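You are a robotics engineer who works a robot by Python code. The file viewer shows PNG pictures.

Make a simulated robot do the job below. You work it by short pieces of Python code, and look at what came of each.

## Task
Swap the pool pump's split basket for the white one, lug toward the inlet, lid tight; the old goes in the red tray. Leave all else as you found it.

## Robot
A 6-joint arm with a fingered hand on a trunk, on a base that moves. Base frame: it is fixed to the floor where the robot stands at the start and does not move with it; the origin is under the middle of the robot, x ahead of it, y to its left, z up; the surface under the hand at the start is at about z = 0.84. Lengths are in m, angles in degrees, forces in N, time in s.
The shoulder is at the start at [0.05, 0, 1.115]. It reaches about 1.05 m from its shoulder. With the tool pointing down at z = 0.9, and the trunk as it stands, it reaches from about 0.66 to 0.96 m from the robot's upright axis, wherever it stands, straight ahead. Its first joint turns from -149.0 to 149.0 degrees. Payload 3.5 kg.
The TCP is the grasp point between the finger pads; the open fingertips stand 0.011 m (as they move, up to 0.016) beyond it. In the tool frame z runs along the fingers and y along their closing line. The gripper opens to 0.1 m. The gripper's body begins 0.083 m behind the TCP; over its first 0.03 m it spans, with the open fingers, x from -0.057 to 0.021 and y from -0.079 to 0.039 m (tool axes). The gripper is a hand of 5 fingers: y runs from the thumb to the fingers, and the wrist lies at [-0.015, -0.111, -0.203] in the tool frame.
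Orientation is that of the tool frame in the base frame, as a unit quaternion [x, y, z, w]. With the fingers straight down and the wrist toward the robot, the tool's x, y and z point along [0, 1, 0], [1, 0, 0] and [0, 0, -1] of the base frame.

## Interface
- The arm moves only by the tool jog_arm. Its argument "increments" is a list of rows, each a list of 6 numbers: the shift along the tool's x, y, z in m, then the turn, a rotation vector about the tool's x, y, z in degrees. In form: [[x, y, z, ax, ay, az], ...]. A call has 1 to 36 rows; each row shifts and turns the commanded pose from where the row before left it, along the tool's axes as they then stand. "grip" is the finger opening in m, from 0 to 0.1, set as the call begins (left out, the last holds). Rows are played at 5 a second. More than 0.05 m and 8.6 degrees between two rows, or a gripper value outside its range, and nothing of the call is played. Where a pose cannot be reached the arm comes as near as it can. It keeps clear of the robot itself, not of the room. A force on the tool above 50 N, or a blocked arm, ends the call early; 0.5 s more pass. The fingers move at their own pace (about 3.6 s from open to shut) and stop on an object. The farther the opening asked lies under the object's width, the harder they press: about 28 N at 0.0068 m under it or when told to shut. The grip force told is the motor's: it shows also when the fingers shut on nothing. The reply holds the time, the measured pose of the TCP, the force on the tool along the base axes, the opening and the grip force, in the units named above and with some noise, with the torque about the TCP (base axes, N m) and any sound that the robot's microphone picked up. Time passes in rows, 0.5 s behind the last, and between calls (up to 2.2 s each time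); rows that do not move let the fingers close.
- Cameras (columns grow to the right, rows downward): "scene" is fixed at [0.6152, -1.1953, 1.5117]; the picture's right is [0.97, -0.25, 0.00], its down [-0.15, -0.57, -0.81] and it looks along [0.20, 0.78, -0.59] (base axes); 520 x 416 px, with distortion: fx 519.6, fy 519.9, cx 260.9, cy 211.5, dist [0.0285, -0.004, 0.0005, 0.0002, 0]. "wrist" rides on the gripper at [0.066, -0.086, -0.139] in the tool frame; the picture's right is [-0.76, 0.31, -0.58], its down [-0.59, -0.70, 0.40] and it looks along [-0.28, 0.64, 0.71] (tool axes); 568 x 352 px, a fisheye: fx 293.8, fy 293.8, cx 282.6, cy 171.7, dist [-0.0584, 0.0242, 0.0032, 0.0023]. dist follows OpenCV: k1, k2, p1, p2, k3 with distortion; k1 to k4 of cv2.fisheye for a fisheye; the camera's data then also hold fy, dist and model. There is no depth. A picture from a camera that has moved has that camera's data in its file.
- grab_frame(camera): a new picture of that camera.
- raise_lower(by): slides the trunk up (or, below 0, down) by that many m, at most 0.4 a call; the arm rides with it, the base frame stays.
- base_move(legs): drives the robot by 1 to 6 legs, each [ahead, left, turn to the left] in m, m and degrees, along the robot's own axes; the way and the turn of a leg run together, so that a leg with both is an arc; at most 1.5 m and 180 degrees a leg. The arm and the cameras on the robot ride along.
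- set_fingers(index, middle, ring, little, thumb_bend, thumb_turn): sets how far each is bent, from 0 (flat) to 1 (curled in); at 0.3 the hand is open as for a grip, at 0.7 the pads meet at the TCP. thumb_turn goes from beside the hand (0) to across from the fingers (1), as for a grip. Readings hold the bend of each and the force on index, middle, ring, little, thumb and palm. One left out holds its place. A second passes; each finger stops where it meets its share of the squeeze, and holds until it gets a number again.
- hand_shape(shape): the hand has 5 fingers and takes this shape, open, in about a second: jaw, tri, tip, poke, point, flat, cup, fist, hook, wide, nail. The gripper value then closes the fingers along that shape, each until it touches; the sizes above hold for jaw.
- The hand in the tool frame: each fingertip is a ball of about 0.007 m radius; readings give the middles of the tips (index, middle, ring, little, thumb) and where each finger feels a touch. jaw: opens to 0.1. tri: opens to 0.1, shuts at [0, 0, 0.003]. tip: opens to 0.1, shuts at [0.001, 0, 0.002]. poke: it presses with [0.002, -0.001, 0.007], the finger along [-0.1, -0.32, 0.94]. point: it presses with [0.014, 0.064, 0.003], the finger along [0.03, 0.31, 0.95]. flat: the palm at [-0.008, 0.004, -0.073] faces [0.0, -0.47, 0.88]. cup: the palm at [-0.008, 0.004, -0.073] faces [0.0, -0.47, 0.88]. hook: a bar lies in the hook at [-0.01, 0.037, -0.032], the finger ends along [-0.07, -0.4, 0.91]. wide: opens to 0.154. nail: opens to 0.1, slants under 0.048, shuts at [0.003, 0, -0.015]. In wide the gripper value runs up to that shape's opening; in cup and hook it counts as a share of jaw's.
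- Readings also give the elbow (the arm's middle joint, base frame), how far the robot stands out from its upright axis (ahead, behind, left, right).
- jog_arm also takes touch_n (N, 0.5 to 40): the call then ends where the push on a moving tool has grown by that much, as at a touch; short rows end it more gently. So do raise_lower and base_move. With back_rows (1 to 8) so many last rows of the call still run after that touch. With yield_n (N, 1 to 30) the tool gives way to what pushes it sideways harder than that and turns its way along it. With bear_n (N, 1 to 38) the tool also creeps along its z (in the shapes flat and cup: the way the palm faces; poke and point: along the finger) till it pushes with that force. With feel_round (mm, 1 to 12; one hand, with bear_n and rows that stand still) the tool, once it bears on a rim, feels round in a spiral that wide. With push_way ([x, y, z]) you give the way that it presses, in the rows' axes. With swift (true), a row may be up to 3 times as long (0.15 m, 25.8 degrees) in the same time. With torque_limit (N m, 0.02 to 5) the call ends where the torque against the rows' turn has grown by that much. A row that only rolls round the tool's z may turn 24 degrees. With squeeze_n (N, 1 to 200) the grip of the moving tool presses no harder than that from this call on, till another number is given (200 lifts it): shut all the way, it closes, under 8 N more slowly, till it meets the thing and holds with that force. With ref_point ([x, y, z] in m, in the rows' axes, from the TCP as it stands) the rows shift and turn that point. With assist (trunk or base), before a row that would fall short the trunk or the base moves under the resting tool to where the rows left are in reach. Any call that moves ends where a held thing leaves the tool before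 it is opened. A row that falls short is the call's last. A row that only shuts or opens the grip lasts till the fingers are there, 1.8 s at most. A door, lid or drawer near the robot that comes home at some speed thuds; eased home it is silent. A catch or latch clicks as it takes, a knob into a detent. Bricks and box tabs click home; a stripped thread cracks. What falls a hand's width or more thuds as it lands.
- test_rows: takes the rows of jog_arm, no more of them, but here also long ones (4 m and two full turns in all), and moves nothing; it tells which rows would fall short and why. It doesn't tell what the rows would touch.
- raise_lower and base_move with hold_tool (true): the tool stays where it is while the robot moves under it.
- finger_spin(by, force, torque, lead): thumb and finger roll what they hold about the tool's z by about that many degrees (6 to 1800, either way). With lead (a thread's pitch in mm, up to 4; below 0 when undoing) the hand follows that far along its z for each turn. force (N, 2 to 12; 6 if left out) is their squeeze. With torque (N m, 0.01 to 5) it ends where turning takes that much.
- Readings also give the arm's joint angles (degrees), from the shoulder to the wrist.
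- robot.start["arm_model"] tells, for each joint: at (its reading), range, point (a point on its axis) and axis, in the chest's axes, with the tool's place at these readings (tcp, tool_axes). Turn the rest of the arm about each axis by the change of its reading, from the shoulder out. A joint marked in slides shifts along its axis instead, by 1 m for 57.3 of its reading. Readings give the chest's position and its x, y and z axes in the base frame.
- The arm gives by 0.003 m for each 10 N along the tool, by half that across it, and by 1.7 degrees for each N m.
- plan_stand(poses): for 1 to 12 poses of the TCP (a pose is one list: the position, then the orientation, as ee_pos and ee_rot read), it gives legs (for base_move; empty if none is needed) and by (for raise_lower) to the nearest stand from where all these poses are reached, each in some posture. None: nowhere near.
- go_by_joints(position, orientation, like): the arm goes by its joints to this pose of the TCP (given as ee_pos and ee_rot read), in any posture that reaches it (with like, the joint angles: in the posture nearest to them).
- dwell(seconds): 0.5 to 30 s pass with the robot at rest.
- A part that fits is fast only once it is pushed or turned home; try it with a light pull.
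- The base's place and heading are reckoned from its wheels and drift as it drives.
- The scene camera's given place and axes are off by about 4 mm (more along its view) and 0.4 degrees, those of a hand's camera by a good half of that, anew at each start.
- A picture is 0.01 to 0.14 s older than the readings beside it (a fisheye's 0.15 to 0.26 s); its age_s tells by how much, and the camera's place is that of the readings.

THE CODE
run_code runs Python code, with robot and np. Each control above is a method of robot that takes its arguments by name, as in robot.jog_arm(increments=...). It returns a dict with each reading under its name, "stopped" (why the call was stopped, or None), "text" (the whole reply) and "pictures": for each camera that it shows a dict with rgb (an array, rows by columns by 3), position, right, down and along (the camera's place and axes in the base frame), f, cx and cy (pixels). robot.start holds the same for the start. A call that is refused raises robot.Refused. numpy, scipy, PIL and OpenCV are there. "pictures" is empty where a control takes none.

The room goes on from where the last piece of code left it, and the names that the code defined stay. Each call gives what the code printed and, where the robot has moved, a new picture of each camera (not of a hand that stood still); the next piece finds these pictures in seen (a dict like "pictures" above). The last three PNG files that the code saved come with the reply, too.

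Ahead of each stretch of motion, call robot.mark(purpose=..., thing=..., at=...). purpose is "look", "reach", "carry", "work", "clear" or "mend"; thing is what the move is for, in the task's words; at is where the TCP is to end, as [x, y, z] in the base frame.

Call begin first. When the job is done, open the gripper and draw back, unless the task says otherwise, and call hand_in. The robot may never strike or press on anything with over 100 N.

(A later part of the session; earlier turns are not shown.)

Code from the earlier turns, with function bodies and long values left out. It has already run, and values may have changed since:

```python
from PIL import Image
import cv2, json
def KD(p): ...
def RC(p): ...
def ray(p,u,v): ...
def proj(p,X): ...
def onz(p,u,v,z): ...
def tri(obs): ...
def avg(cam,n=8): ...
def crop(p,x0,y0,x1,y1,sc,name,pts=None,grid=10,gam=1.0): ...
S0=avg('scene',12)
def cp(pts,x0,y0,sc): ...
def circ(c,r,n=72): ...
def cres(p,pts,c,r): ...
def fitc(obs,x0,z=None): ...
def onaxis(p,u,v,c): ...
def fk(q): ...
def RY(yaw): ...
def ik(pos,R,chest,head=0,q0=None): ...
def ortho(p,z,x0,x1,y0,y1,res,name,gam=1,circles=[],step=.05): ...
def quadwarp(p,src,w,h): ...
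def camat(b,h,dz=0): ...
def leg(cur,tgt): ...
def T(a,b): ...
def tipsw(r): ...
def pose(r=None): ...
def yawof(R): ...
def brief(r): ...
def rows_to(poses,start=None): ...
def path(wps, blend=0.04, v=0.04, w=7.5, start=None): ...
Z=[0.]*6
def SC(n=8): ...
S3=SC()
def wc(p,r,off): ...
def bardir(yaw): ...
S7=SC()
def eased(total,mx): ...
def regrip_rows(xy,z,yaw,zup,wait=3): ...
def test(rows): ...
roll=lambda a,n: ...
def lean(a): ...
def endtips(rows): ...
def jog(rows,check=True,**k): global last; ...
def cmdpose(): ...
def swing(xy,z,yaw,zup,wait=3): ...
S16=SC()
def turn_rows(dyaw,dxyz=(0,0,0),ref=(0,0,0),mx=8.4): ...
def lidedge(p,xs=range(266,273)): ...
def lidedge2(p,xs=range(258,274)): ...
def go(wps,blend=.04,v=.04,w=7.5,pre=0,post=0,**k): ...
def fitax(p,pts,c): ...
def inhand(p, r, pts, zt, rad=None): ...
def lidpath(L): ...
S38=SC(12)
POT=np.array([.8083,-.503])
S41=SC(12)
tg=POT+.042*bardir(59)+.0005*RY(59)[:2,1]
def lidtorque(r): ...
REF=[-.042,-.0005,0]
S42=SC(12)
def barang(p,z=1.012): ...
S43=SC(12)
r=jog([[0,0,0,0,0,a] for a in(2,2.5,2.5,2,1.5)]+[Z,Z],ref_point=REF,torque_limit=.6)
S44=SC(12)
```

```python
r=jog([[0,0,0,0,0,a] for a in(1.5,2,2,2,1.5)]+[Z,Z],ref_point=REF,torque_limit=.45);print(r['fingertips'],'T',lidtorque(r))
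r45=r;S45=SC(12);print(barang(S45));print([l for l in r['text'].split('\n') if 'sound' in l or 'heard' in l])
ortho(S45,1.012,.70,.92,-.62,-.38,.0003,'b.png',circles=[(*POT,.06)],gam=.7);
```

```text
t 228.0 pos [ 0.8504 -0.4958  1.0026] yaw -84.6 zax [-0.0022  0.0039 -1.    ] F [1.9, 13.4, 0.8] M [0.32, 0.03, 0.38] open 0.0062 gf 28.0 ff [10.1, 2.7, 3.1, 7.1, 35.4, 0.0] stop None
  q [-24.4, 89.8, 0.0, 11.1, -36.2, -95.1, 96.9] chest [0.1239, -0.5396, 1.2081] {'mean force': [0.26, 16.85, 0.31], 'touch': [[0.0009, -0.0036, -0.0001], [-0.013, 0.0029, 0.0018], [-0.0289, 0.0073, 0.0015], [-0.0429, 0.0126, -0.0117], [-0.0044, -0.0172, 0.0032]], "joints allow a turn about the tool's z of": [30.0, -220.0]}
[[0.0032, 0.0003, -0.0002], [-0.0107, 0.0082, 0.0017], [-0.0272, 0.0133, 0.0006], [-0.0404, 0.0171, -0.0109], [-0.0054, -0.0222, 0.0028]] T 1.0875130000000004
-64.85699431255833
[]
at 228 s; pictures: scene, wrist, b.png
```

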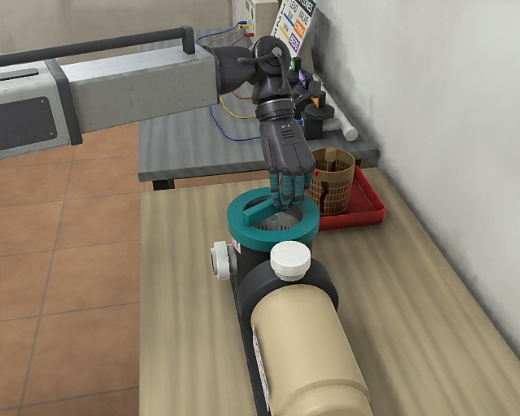

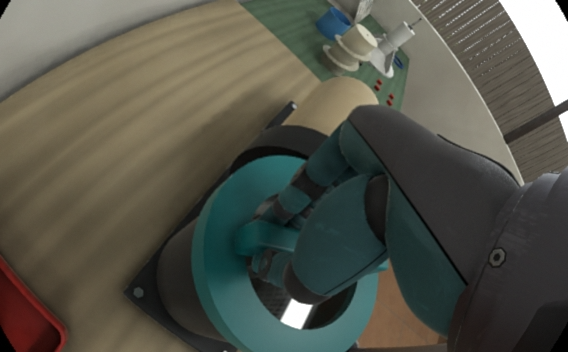

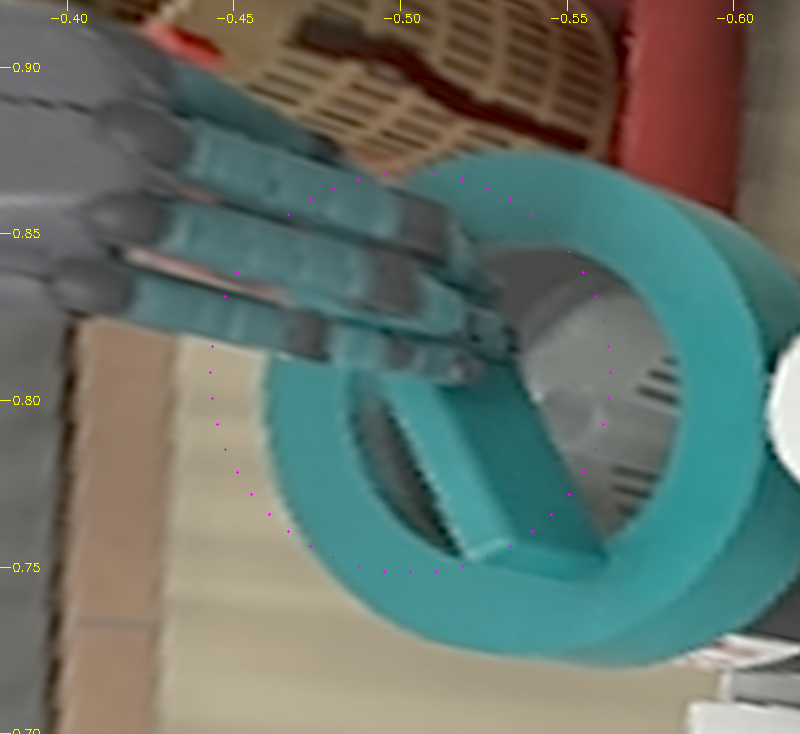

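```python
robot.mark(purpose='clear',thing='pool pump lid',at=[.70,-.45,1.15])
r=jog([Z]*2,grip=.05)
c0=cmdpose()
r=go([[*c0[0][:2],1.08,-80],[.70,-.45,1.15,-60]],blend=.04,v=.035,grip=.1)
r46=r;S46=SC(16);W46=avg('wrist',12)
print(barang(S46),lidedge2(S0)-lidedge2(S46))
def edge(p,xs,y0,y1):
    a=p['rgb'].astype(float);g=(a[...,1]-a[...,0]);o=[]
    for x in xs:
        col=g[y0:y1,x];lo=col[:2].mean();hi=col[-2:].mean();o.append(y1-np.sum((col-lo)/(hi-lo)))
    return np.mean(o)
print([ (round(edge(p,range(276,284),225,235),2),round(edge(p,range(260,267),246,256),2)) for p in(S0,S3,S7,S41,S46)])
crop(S46,215,170,335,270,6,'a1.png',gam=.7);crop(S0,215,170,335,270,6,'a2.png',gam=.7)
Image.fromarray(np.hstack([np.array(Image.open('a1.png')),np.array(Image.open('a2.png'))])).save('a.png')
Image.fromarray(np.hstack([S46['rgb'],S0['rgb']])).resize((1820,728),Image.BICUBIC).save('b.png')
crop(W46,60,20,380,300,4,'c.png',gam=.6,grid=20)
```

```text
t 231.3 pos [ 0.8514 -0.4933  1.0019] yaw -83.7 zax [-0.0028  0.0139 -0.9999] F [1.0, 0.4, -0.3] M [-0.01, -0.03, 0.01] open 0.0514 gf 0.1 ff [0.1, 0.1, 0.0, 0.1, 0.1, 0.0] stop None
  q [-24.5, 89.9, 0.0, 11.0, -35.8, -94.5, 96.2] chest [0.1239, -0.5423, 1.2082] {'mean force': [-0.45, 0.2, -0.01], "joints allow a turn about the tool's z of": [30.0, -220.0]}
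t 233.7 pos [ 0.6994 -0.4489  1.1499] yaw -60.0 zax [ 0.003  -0.0033 -1.    ] F [-0.3, -0.9, -0.6] M [-0.01, -0.01, 0.03] open 0.0998 gf 0.0 ff [0.0, 0.0, 0.1, 0.0, 0.1, 0.0] stop None
  q [-33.1, 106.3, 0.0, 2.1, -37.3, -98.4, 74.3] chest [0.1235, -0.5422, 1.2082] {"joints allow a turn about the tool's z of": [30.0, -20.0]}
-65.39231801450855 -0.07648332152021453
code66:11: RuntimeWarning: divide by zero encountered in divide
  col=g[y0:y1,x];lo=col[:2].mean();hi=col[-2:].mean();o.append(y1-np.sum((col-lo)/(hi-lo)))
numpy/_core/fromnumeric.py:86: RuntimeWarning: invalid value encountered in reduce
  return ufunc.reduce(obj, axis, dtype, out, **passkwargs)
[(np.float64(nan), np.float64(251.52)), (np.float64(nan), np.float64(251.52)), (np.float64(230.01), np.float64(251.15)), (np.float64(230.04), np.float64(251.03)), (np.float64(230.64), np.float64(251.53))]
at 234 s; pictures: scene, wrist, a.png, b.png, c.png
```

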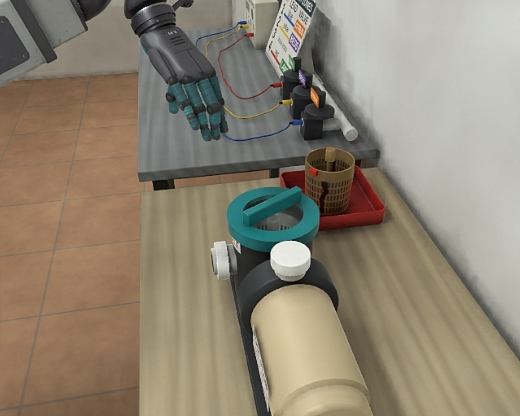

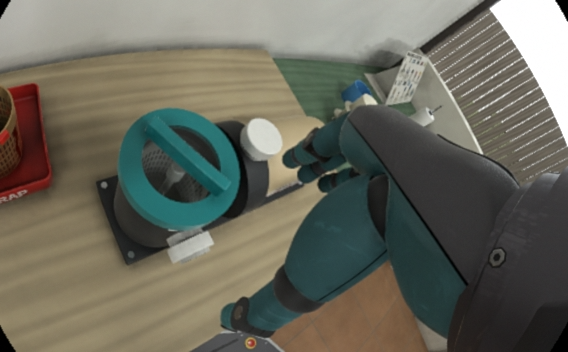

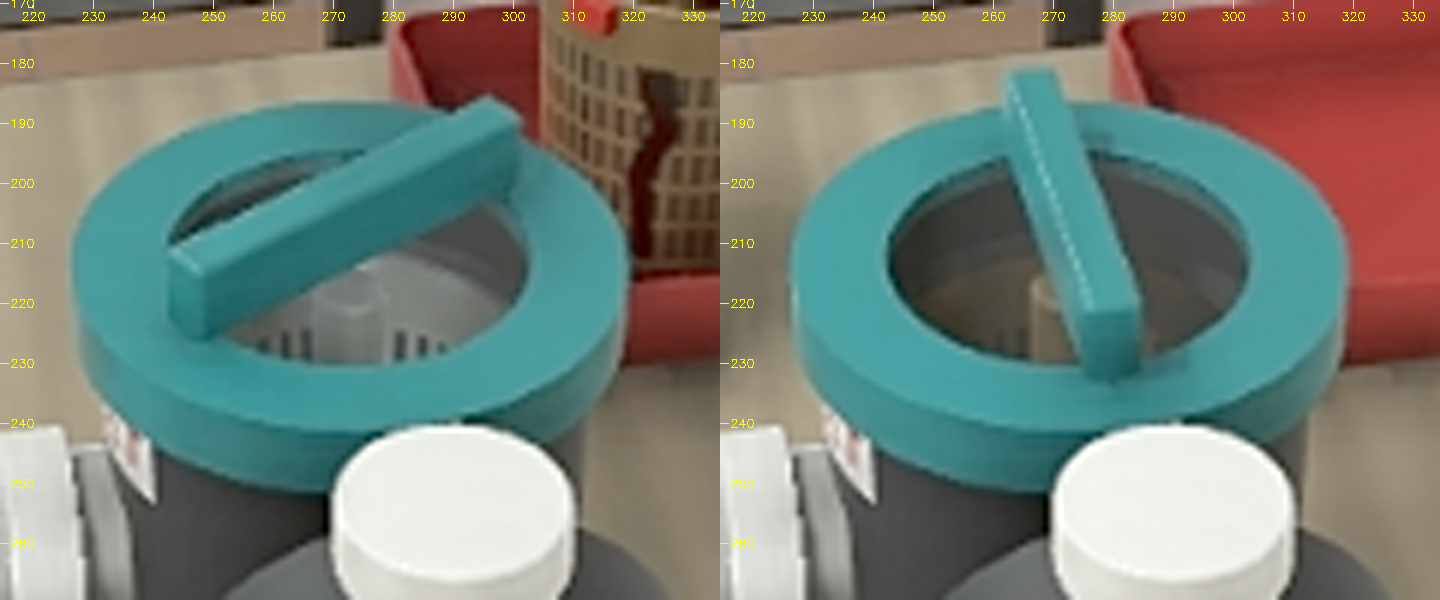

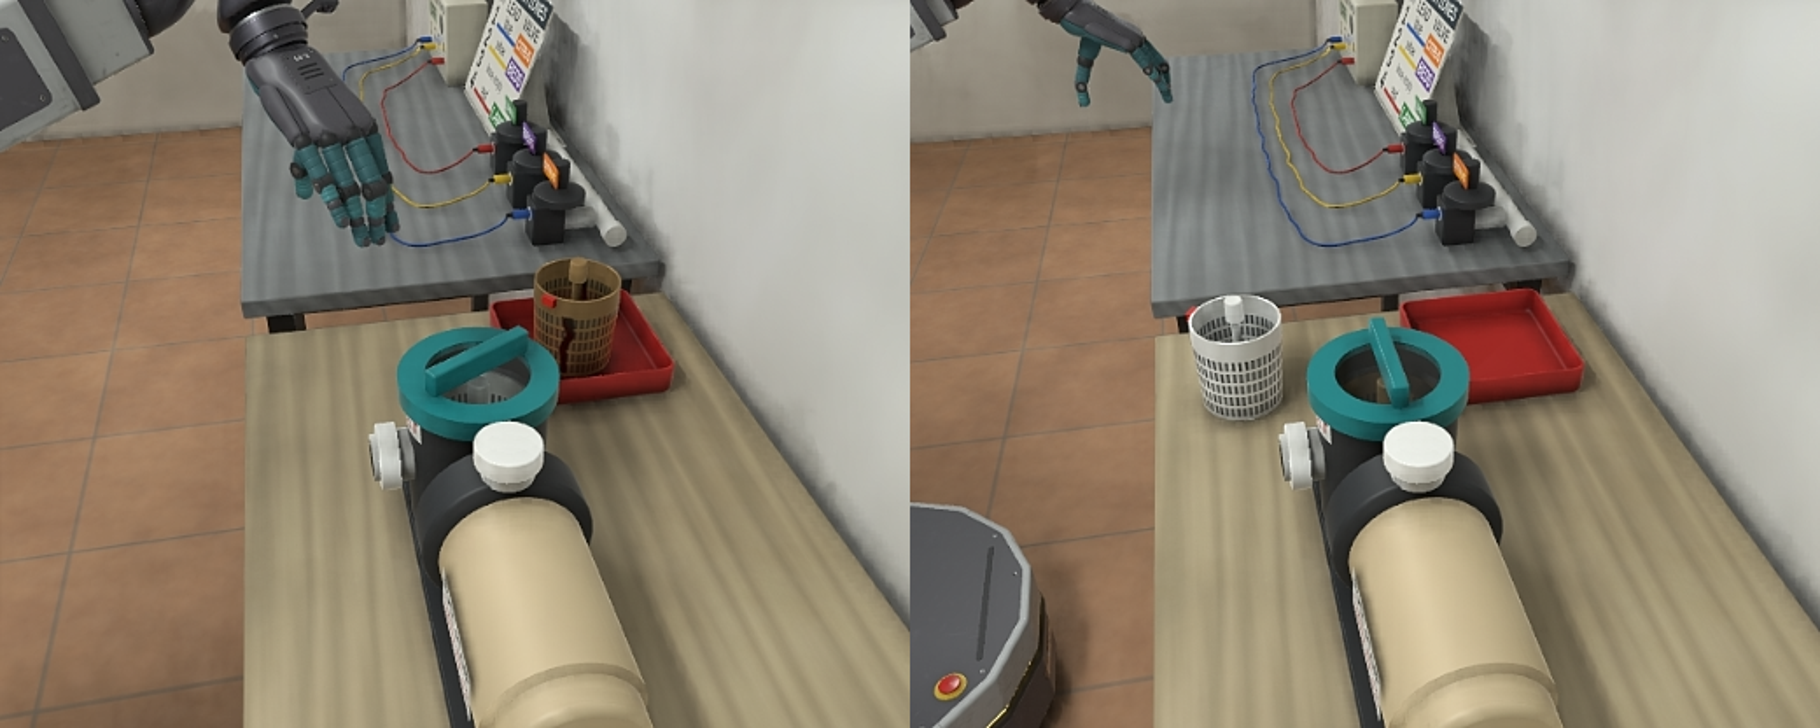

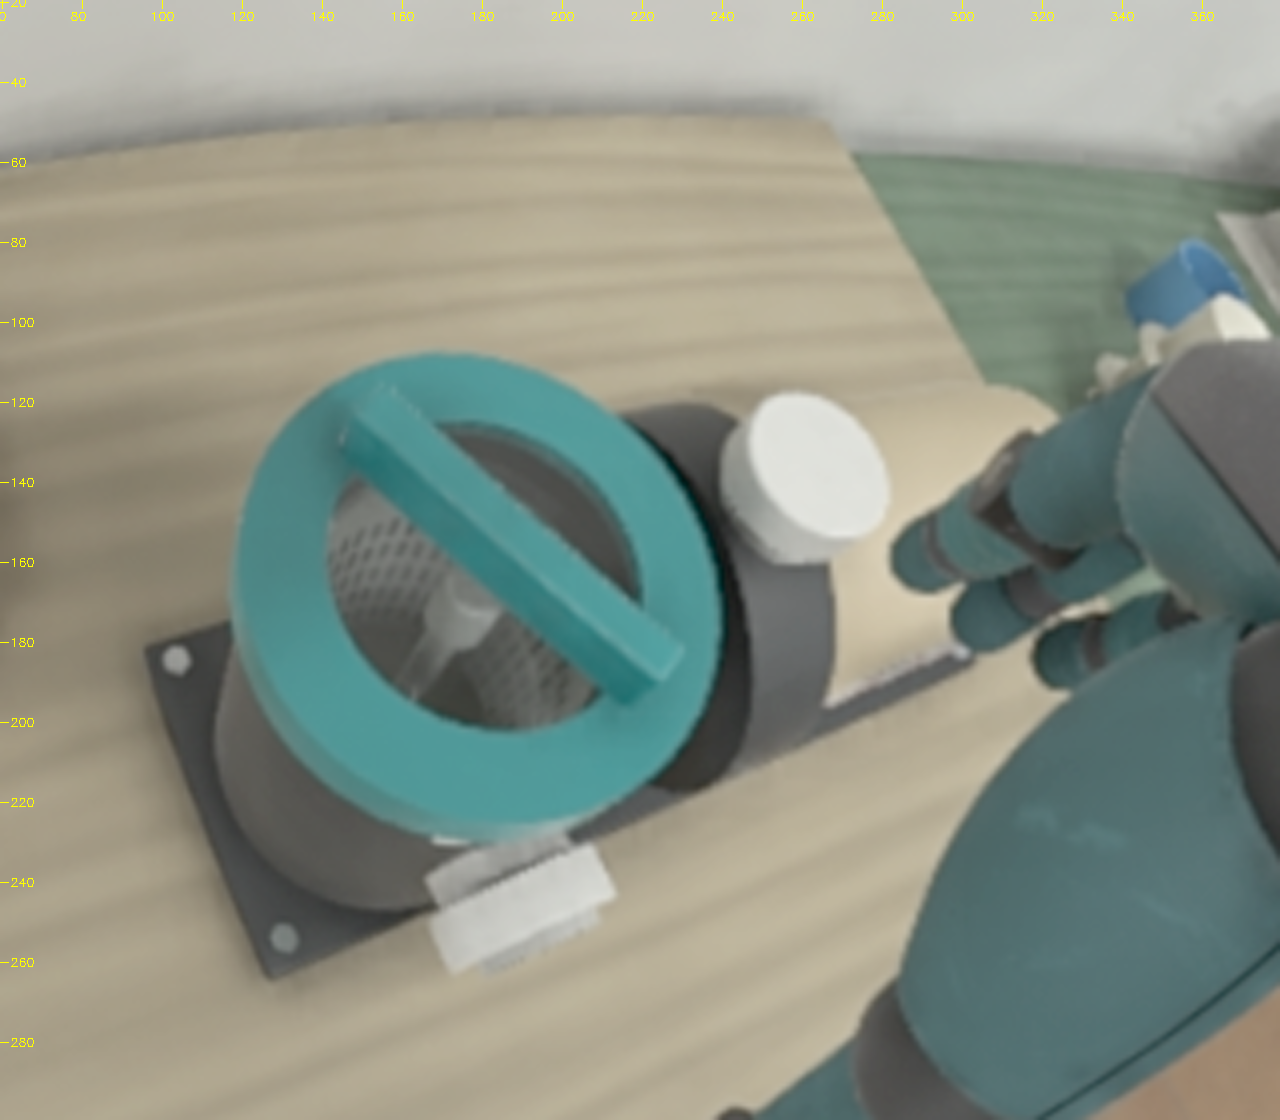

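Request:
hand_in()

```text
Handed in.
```

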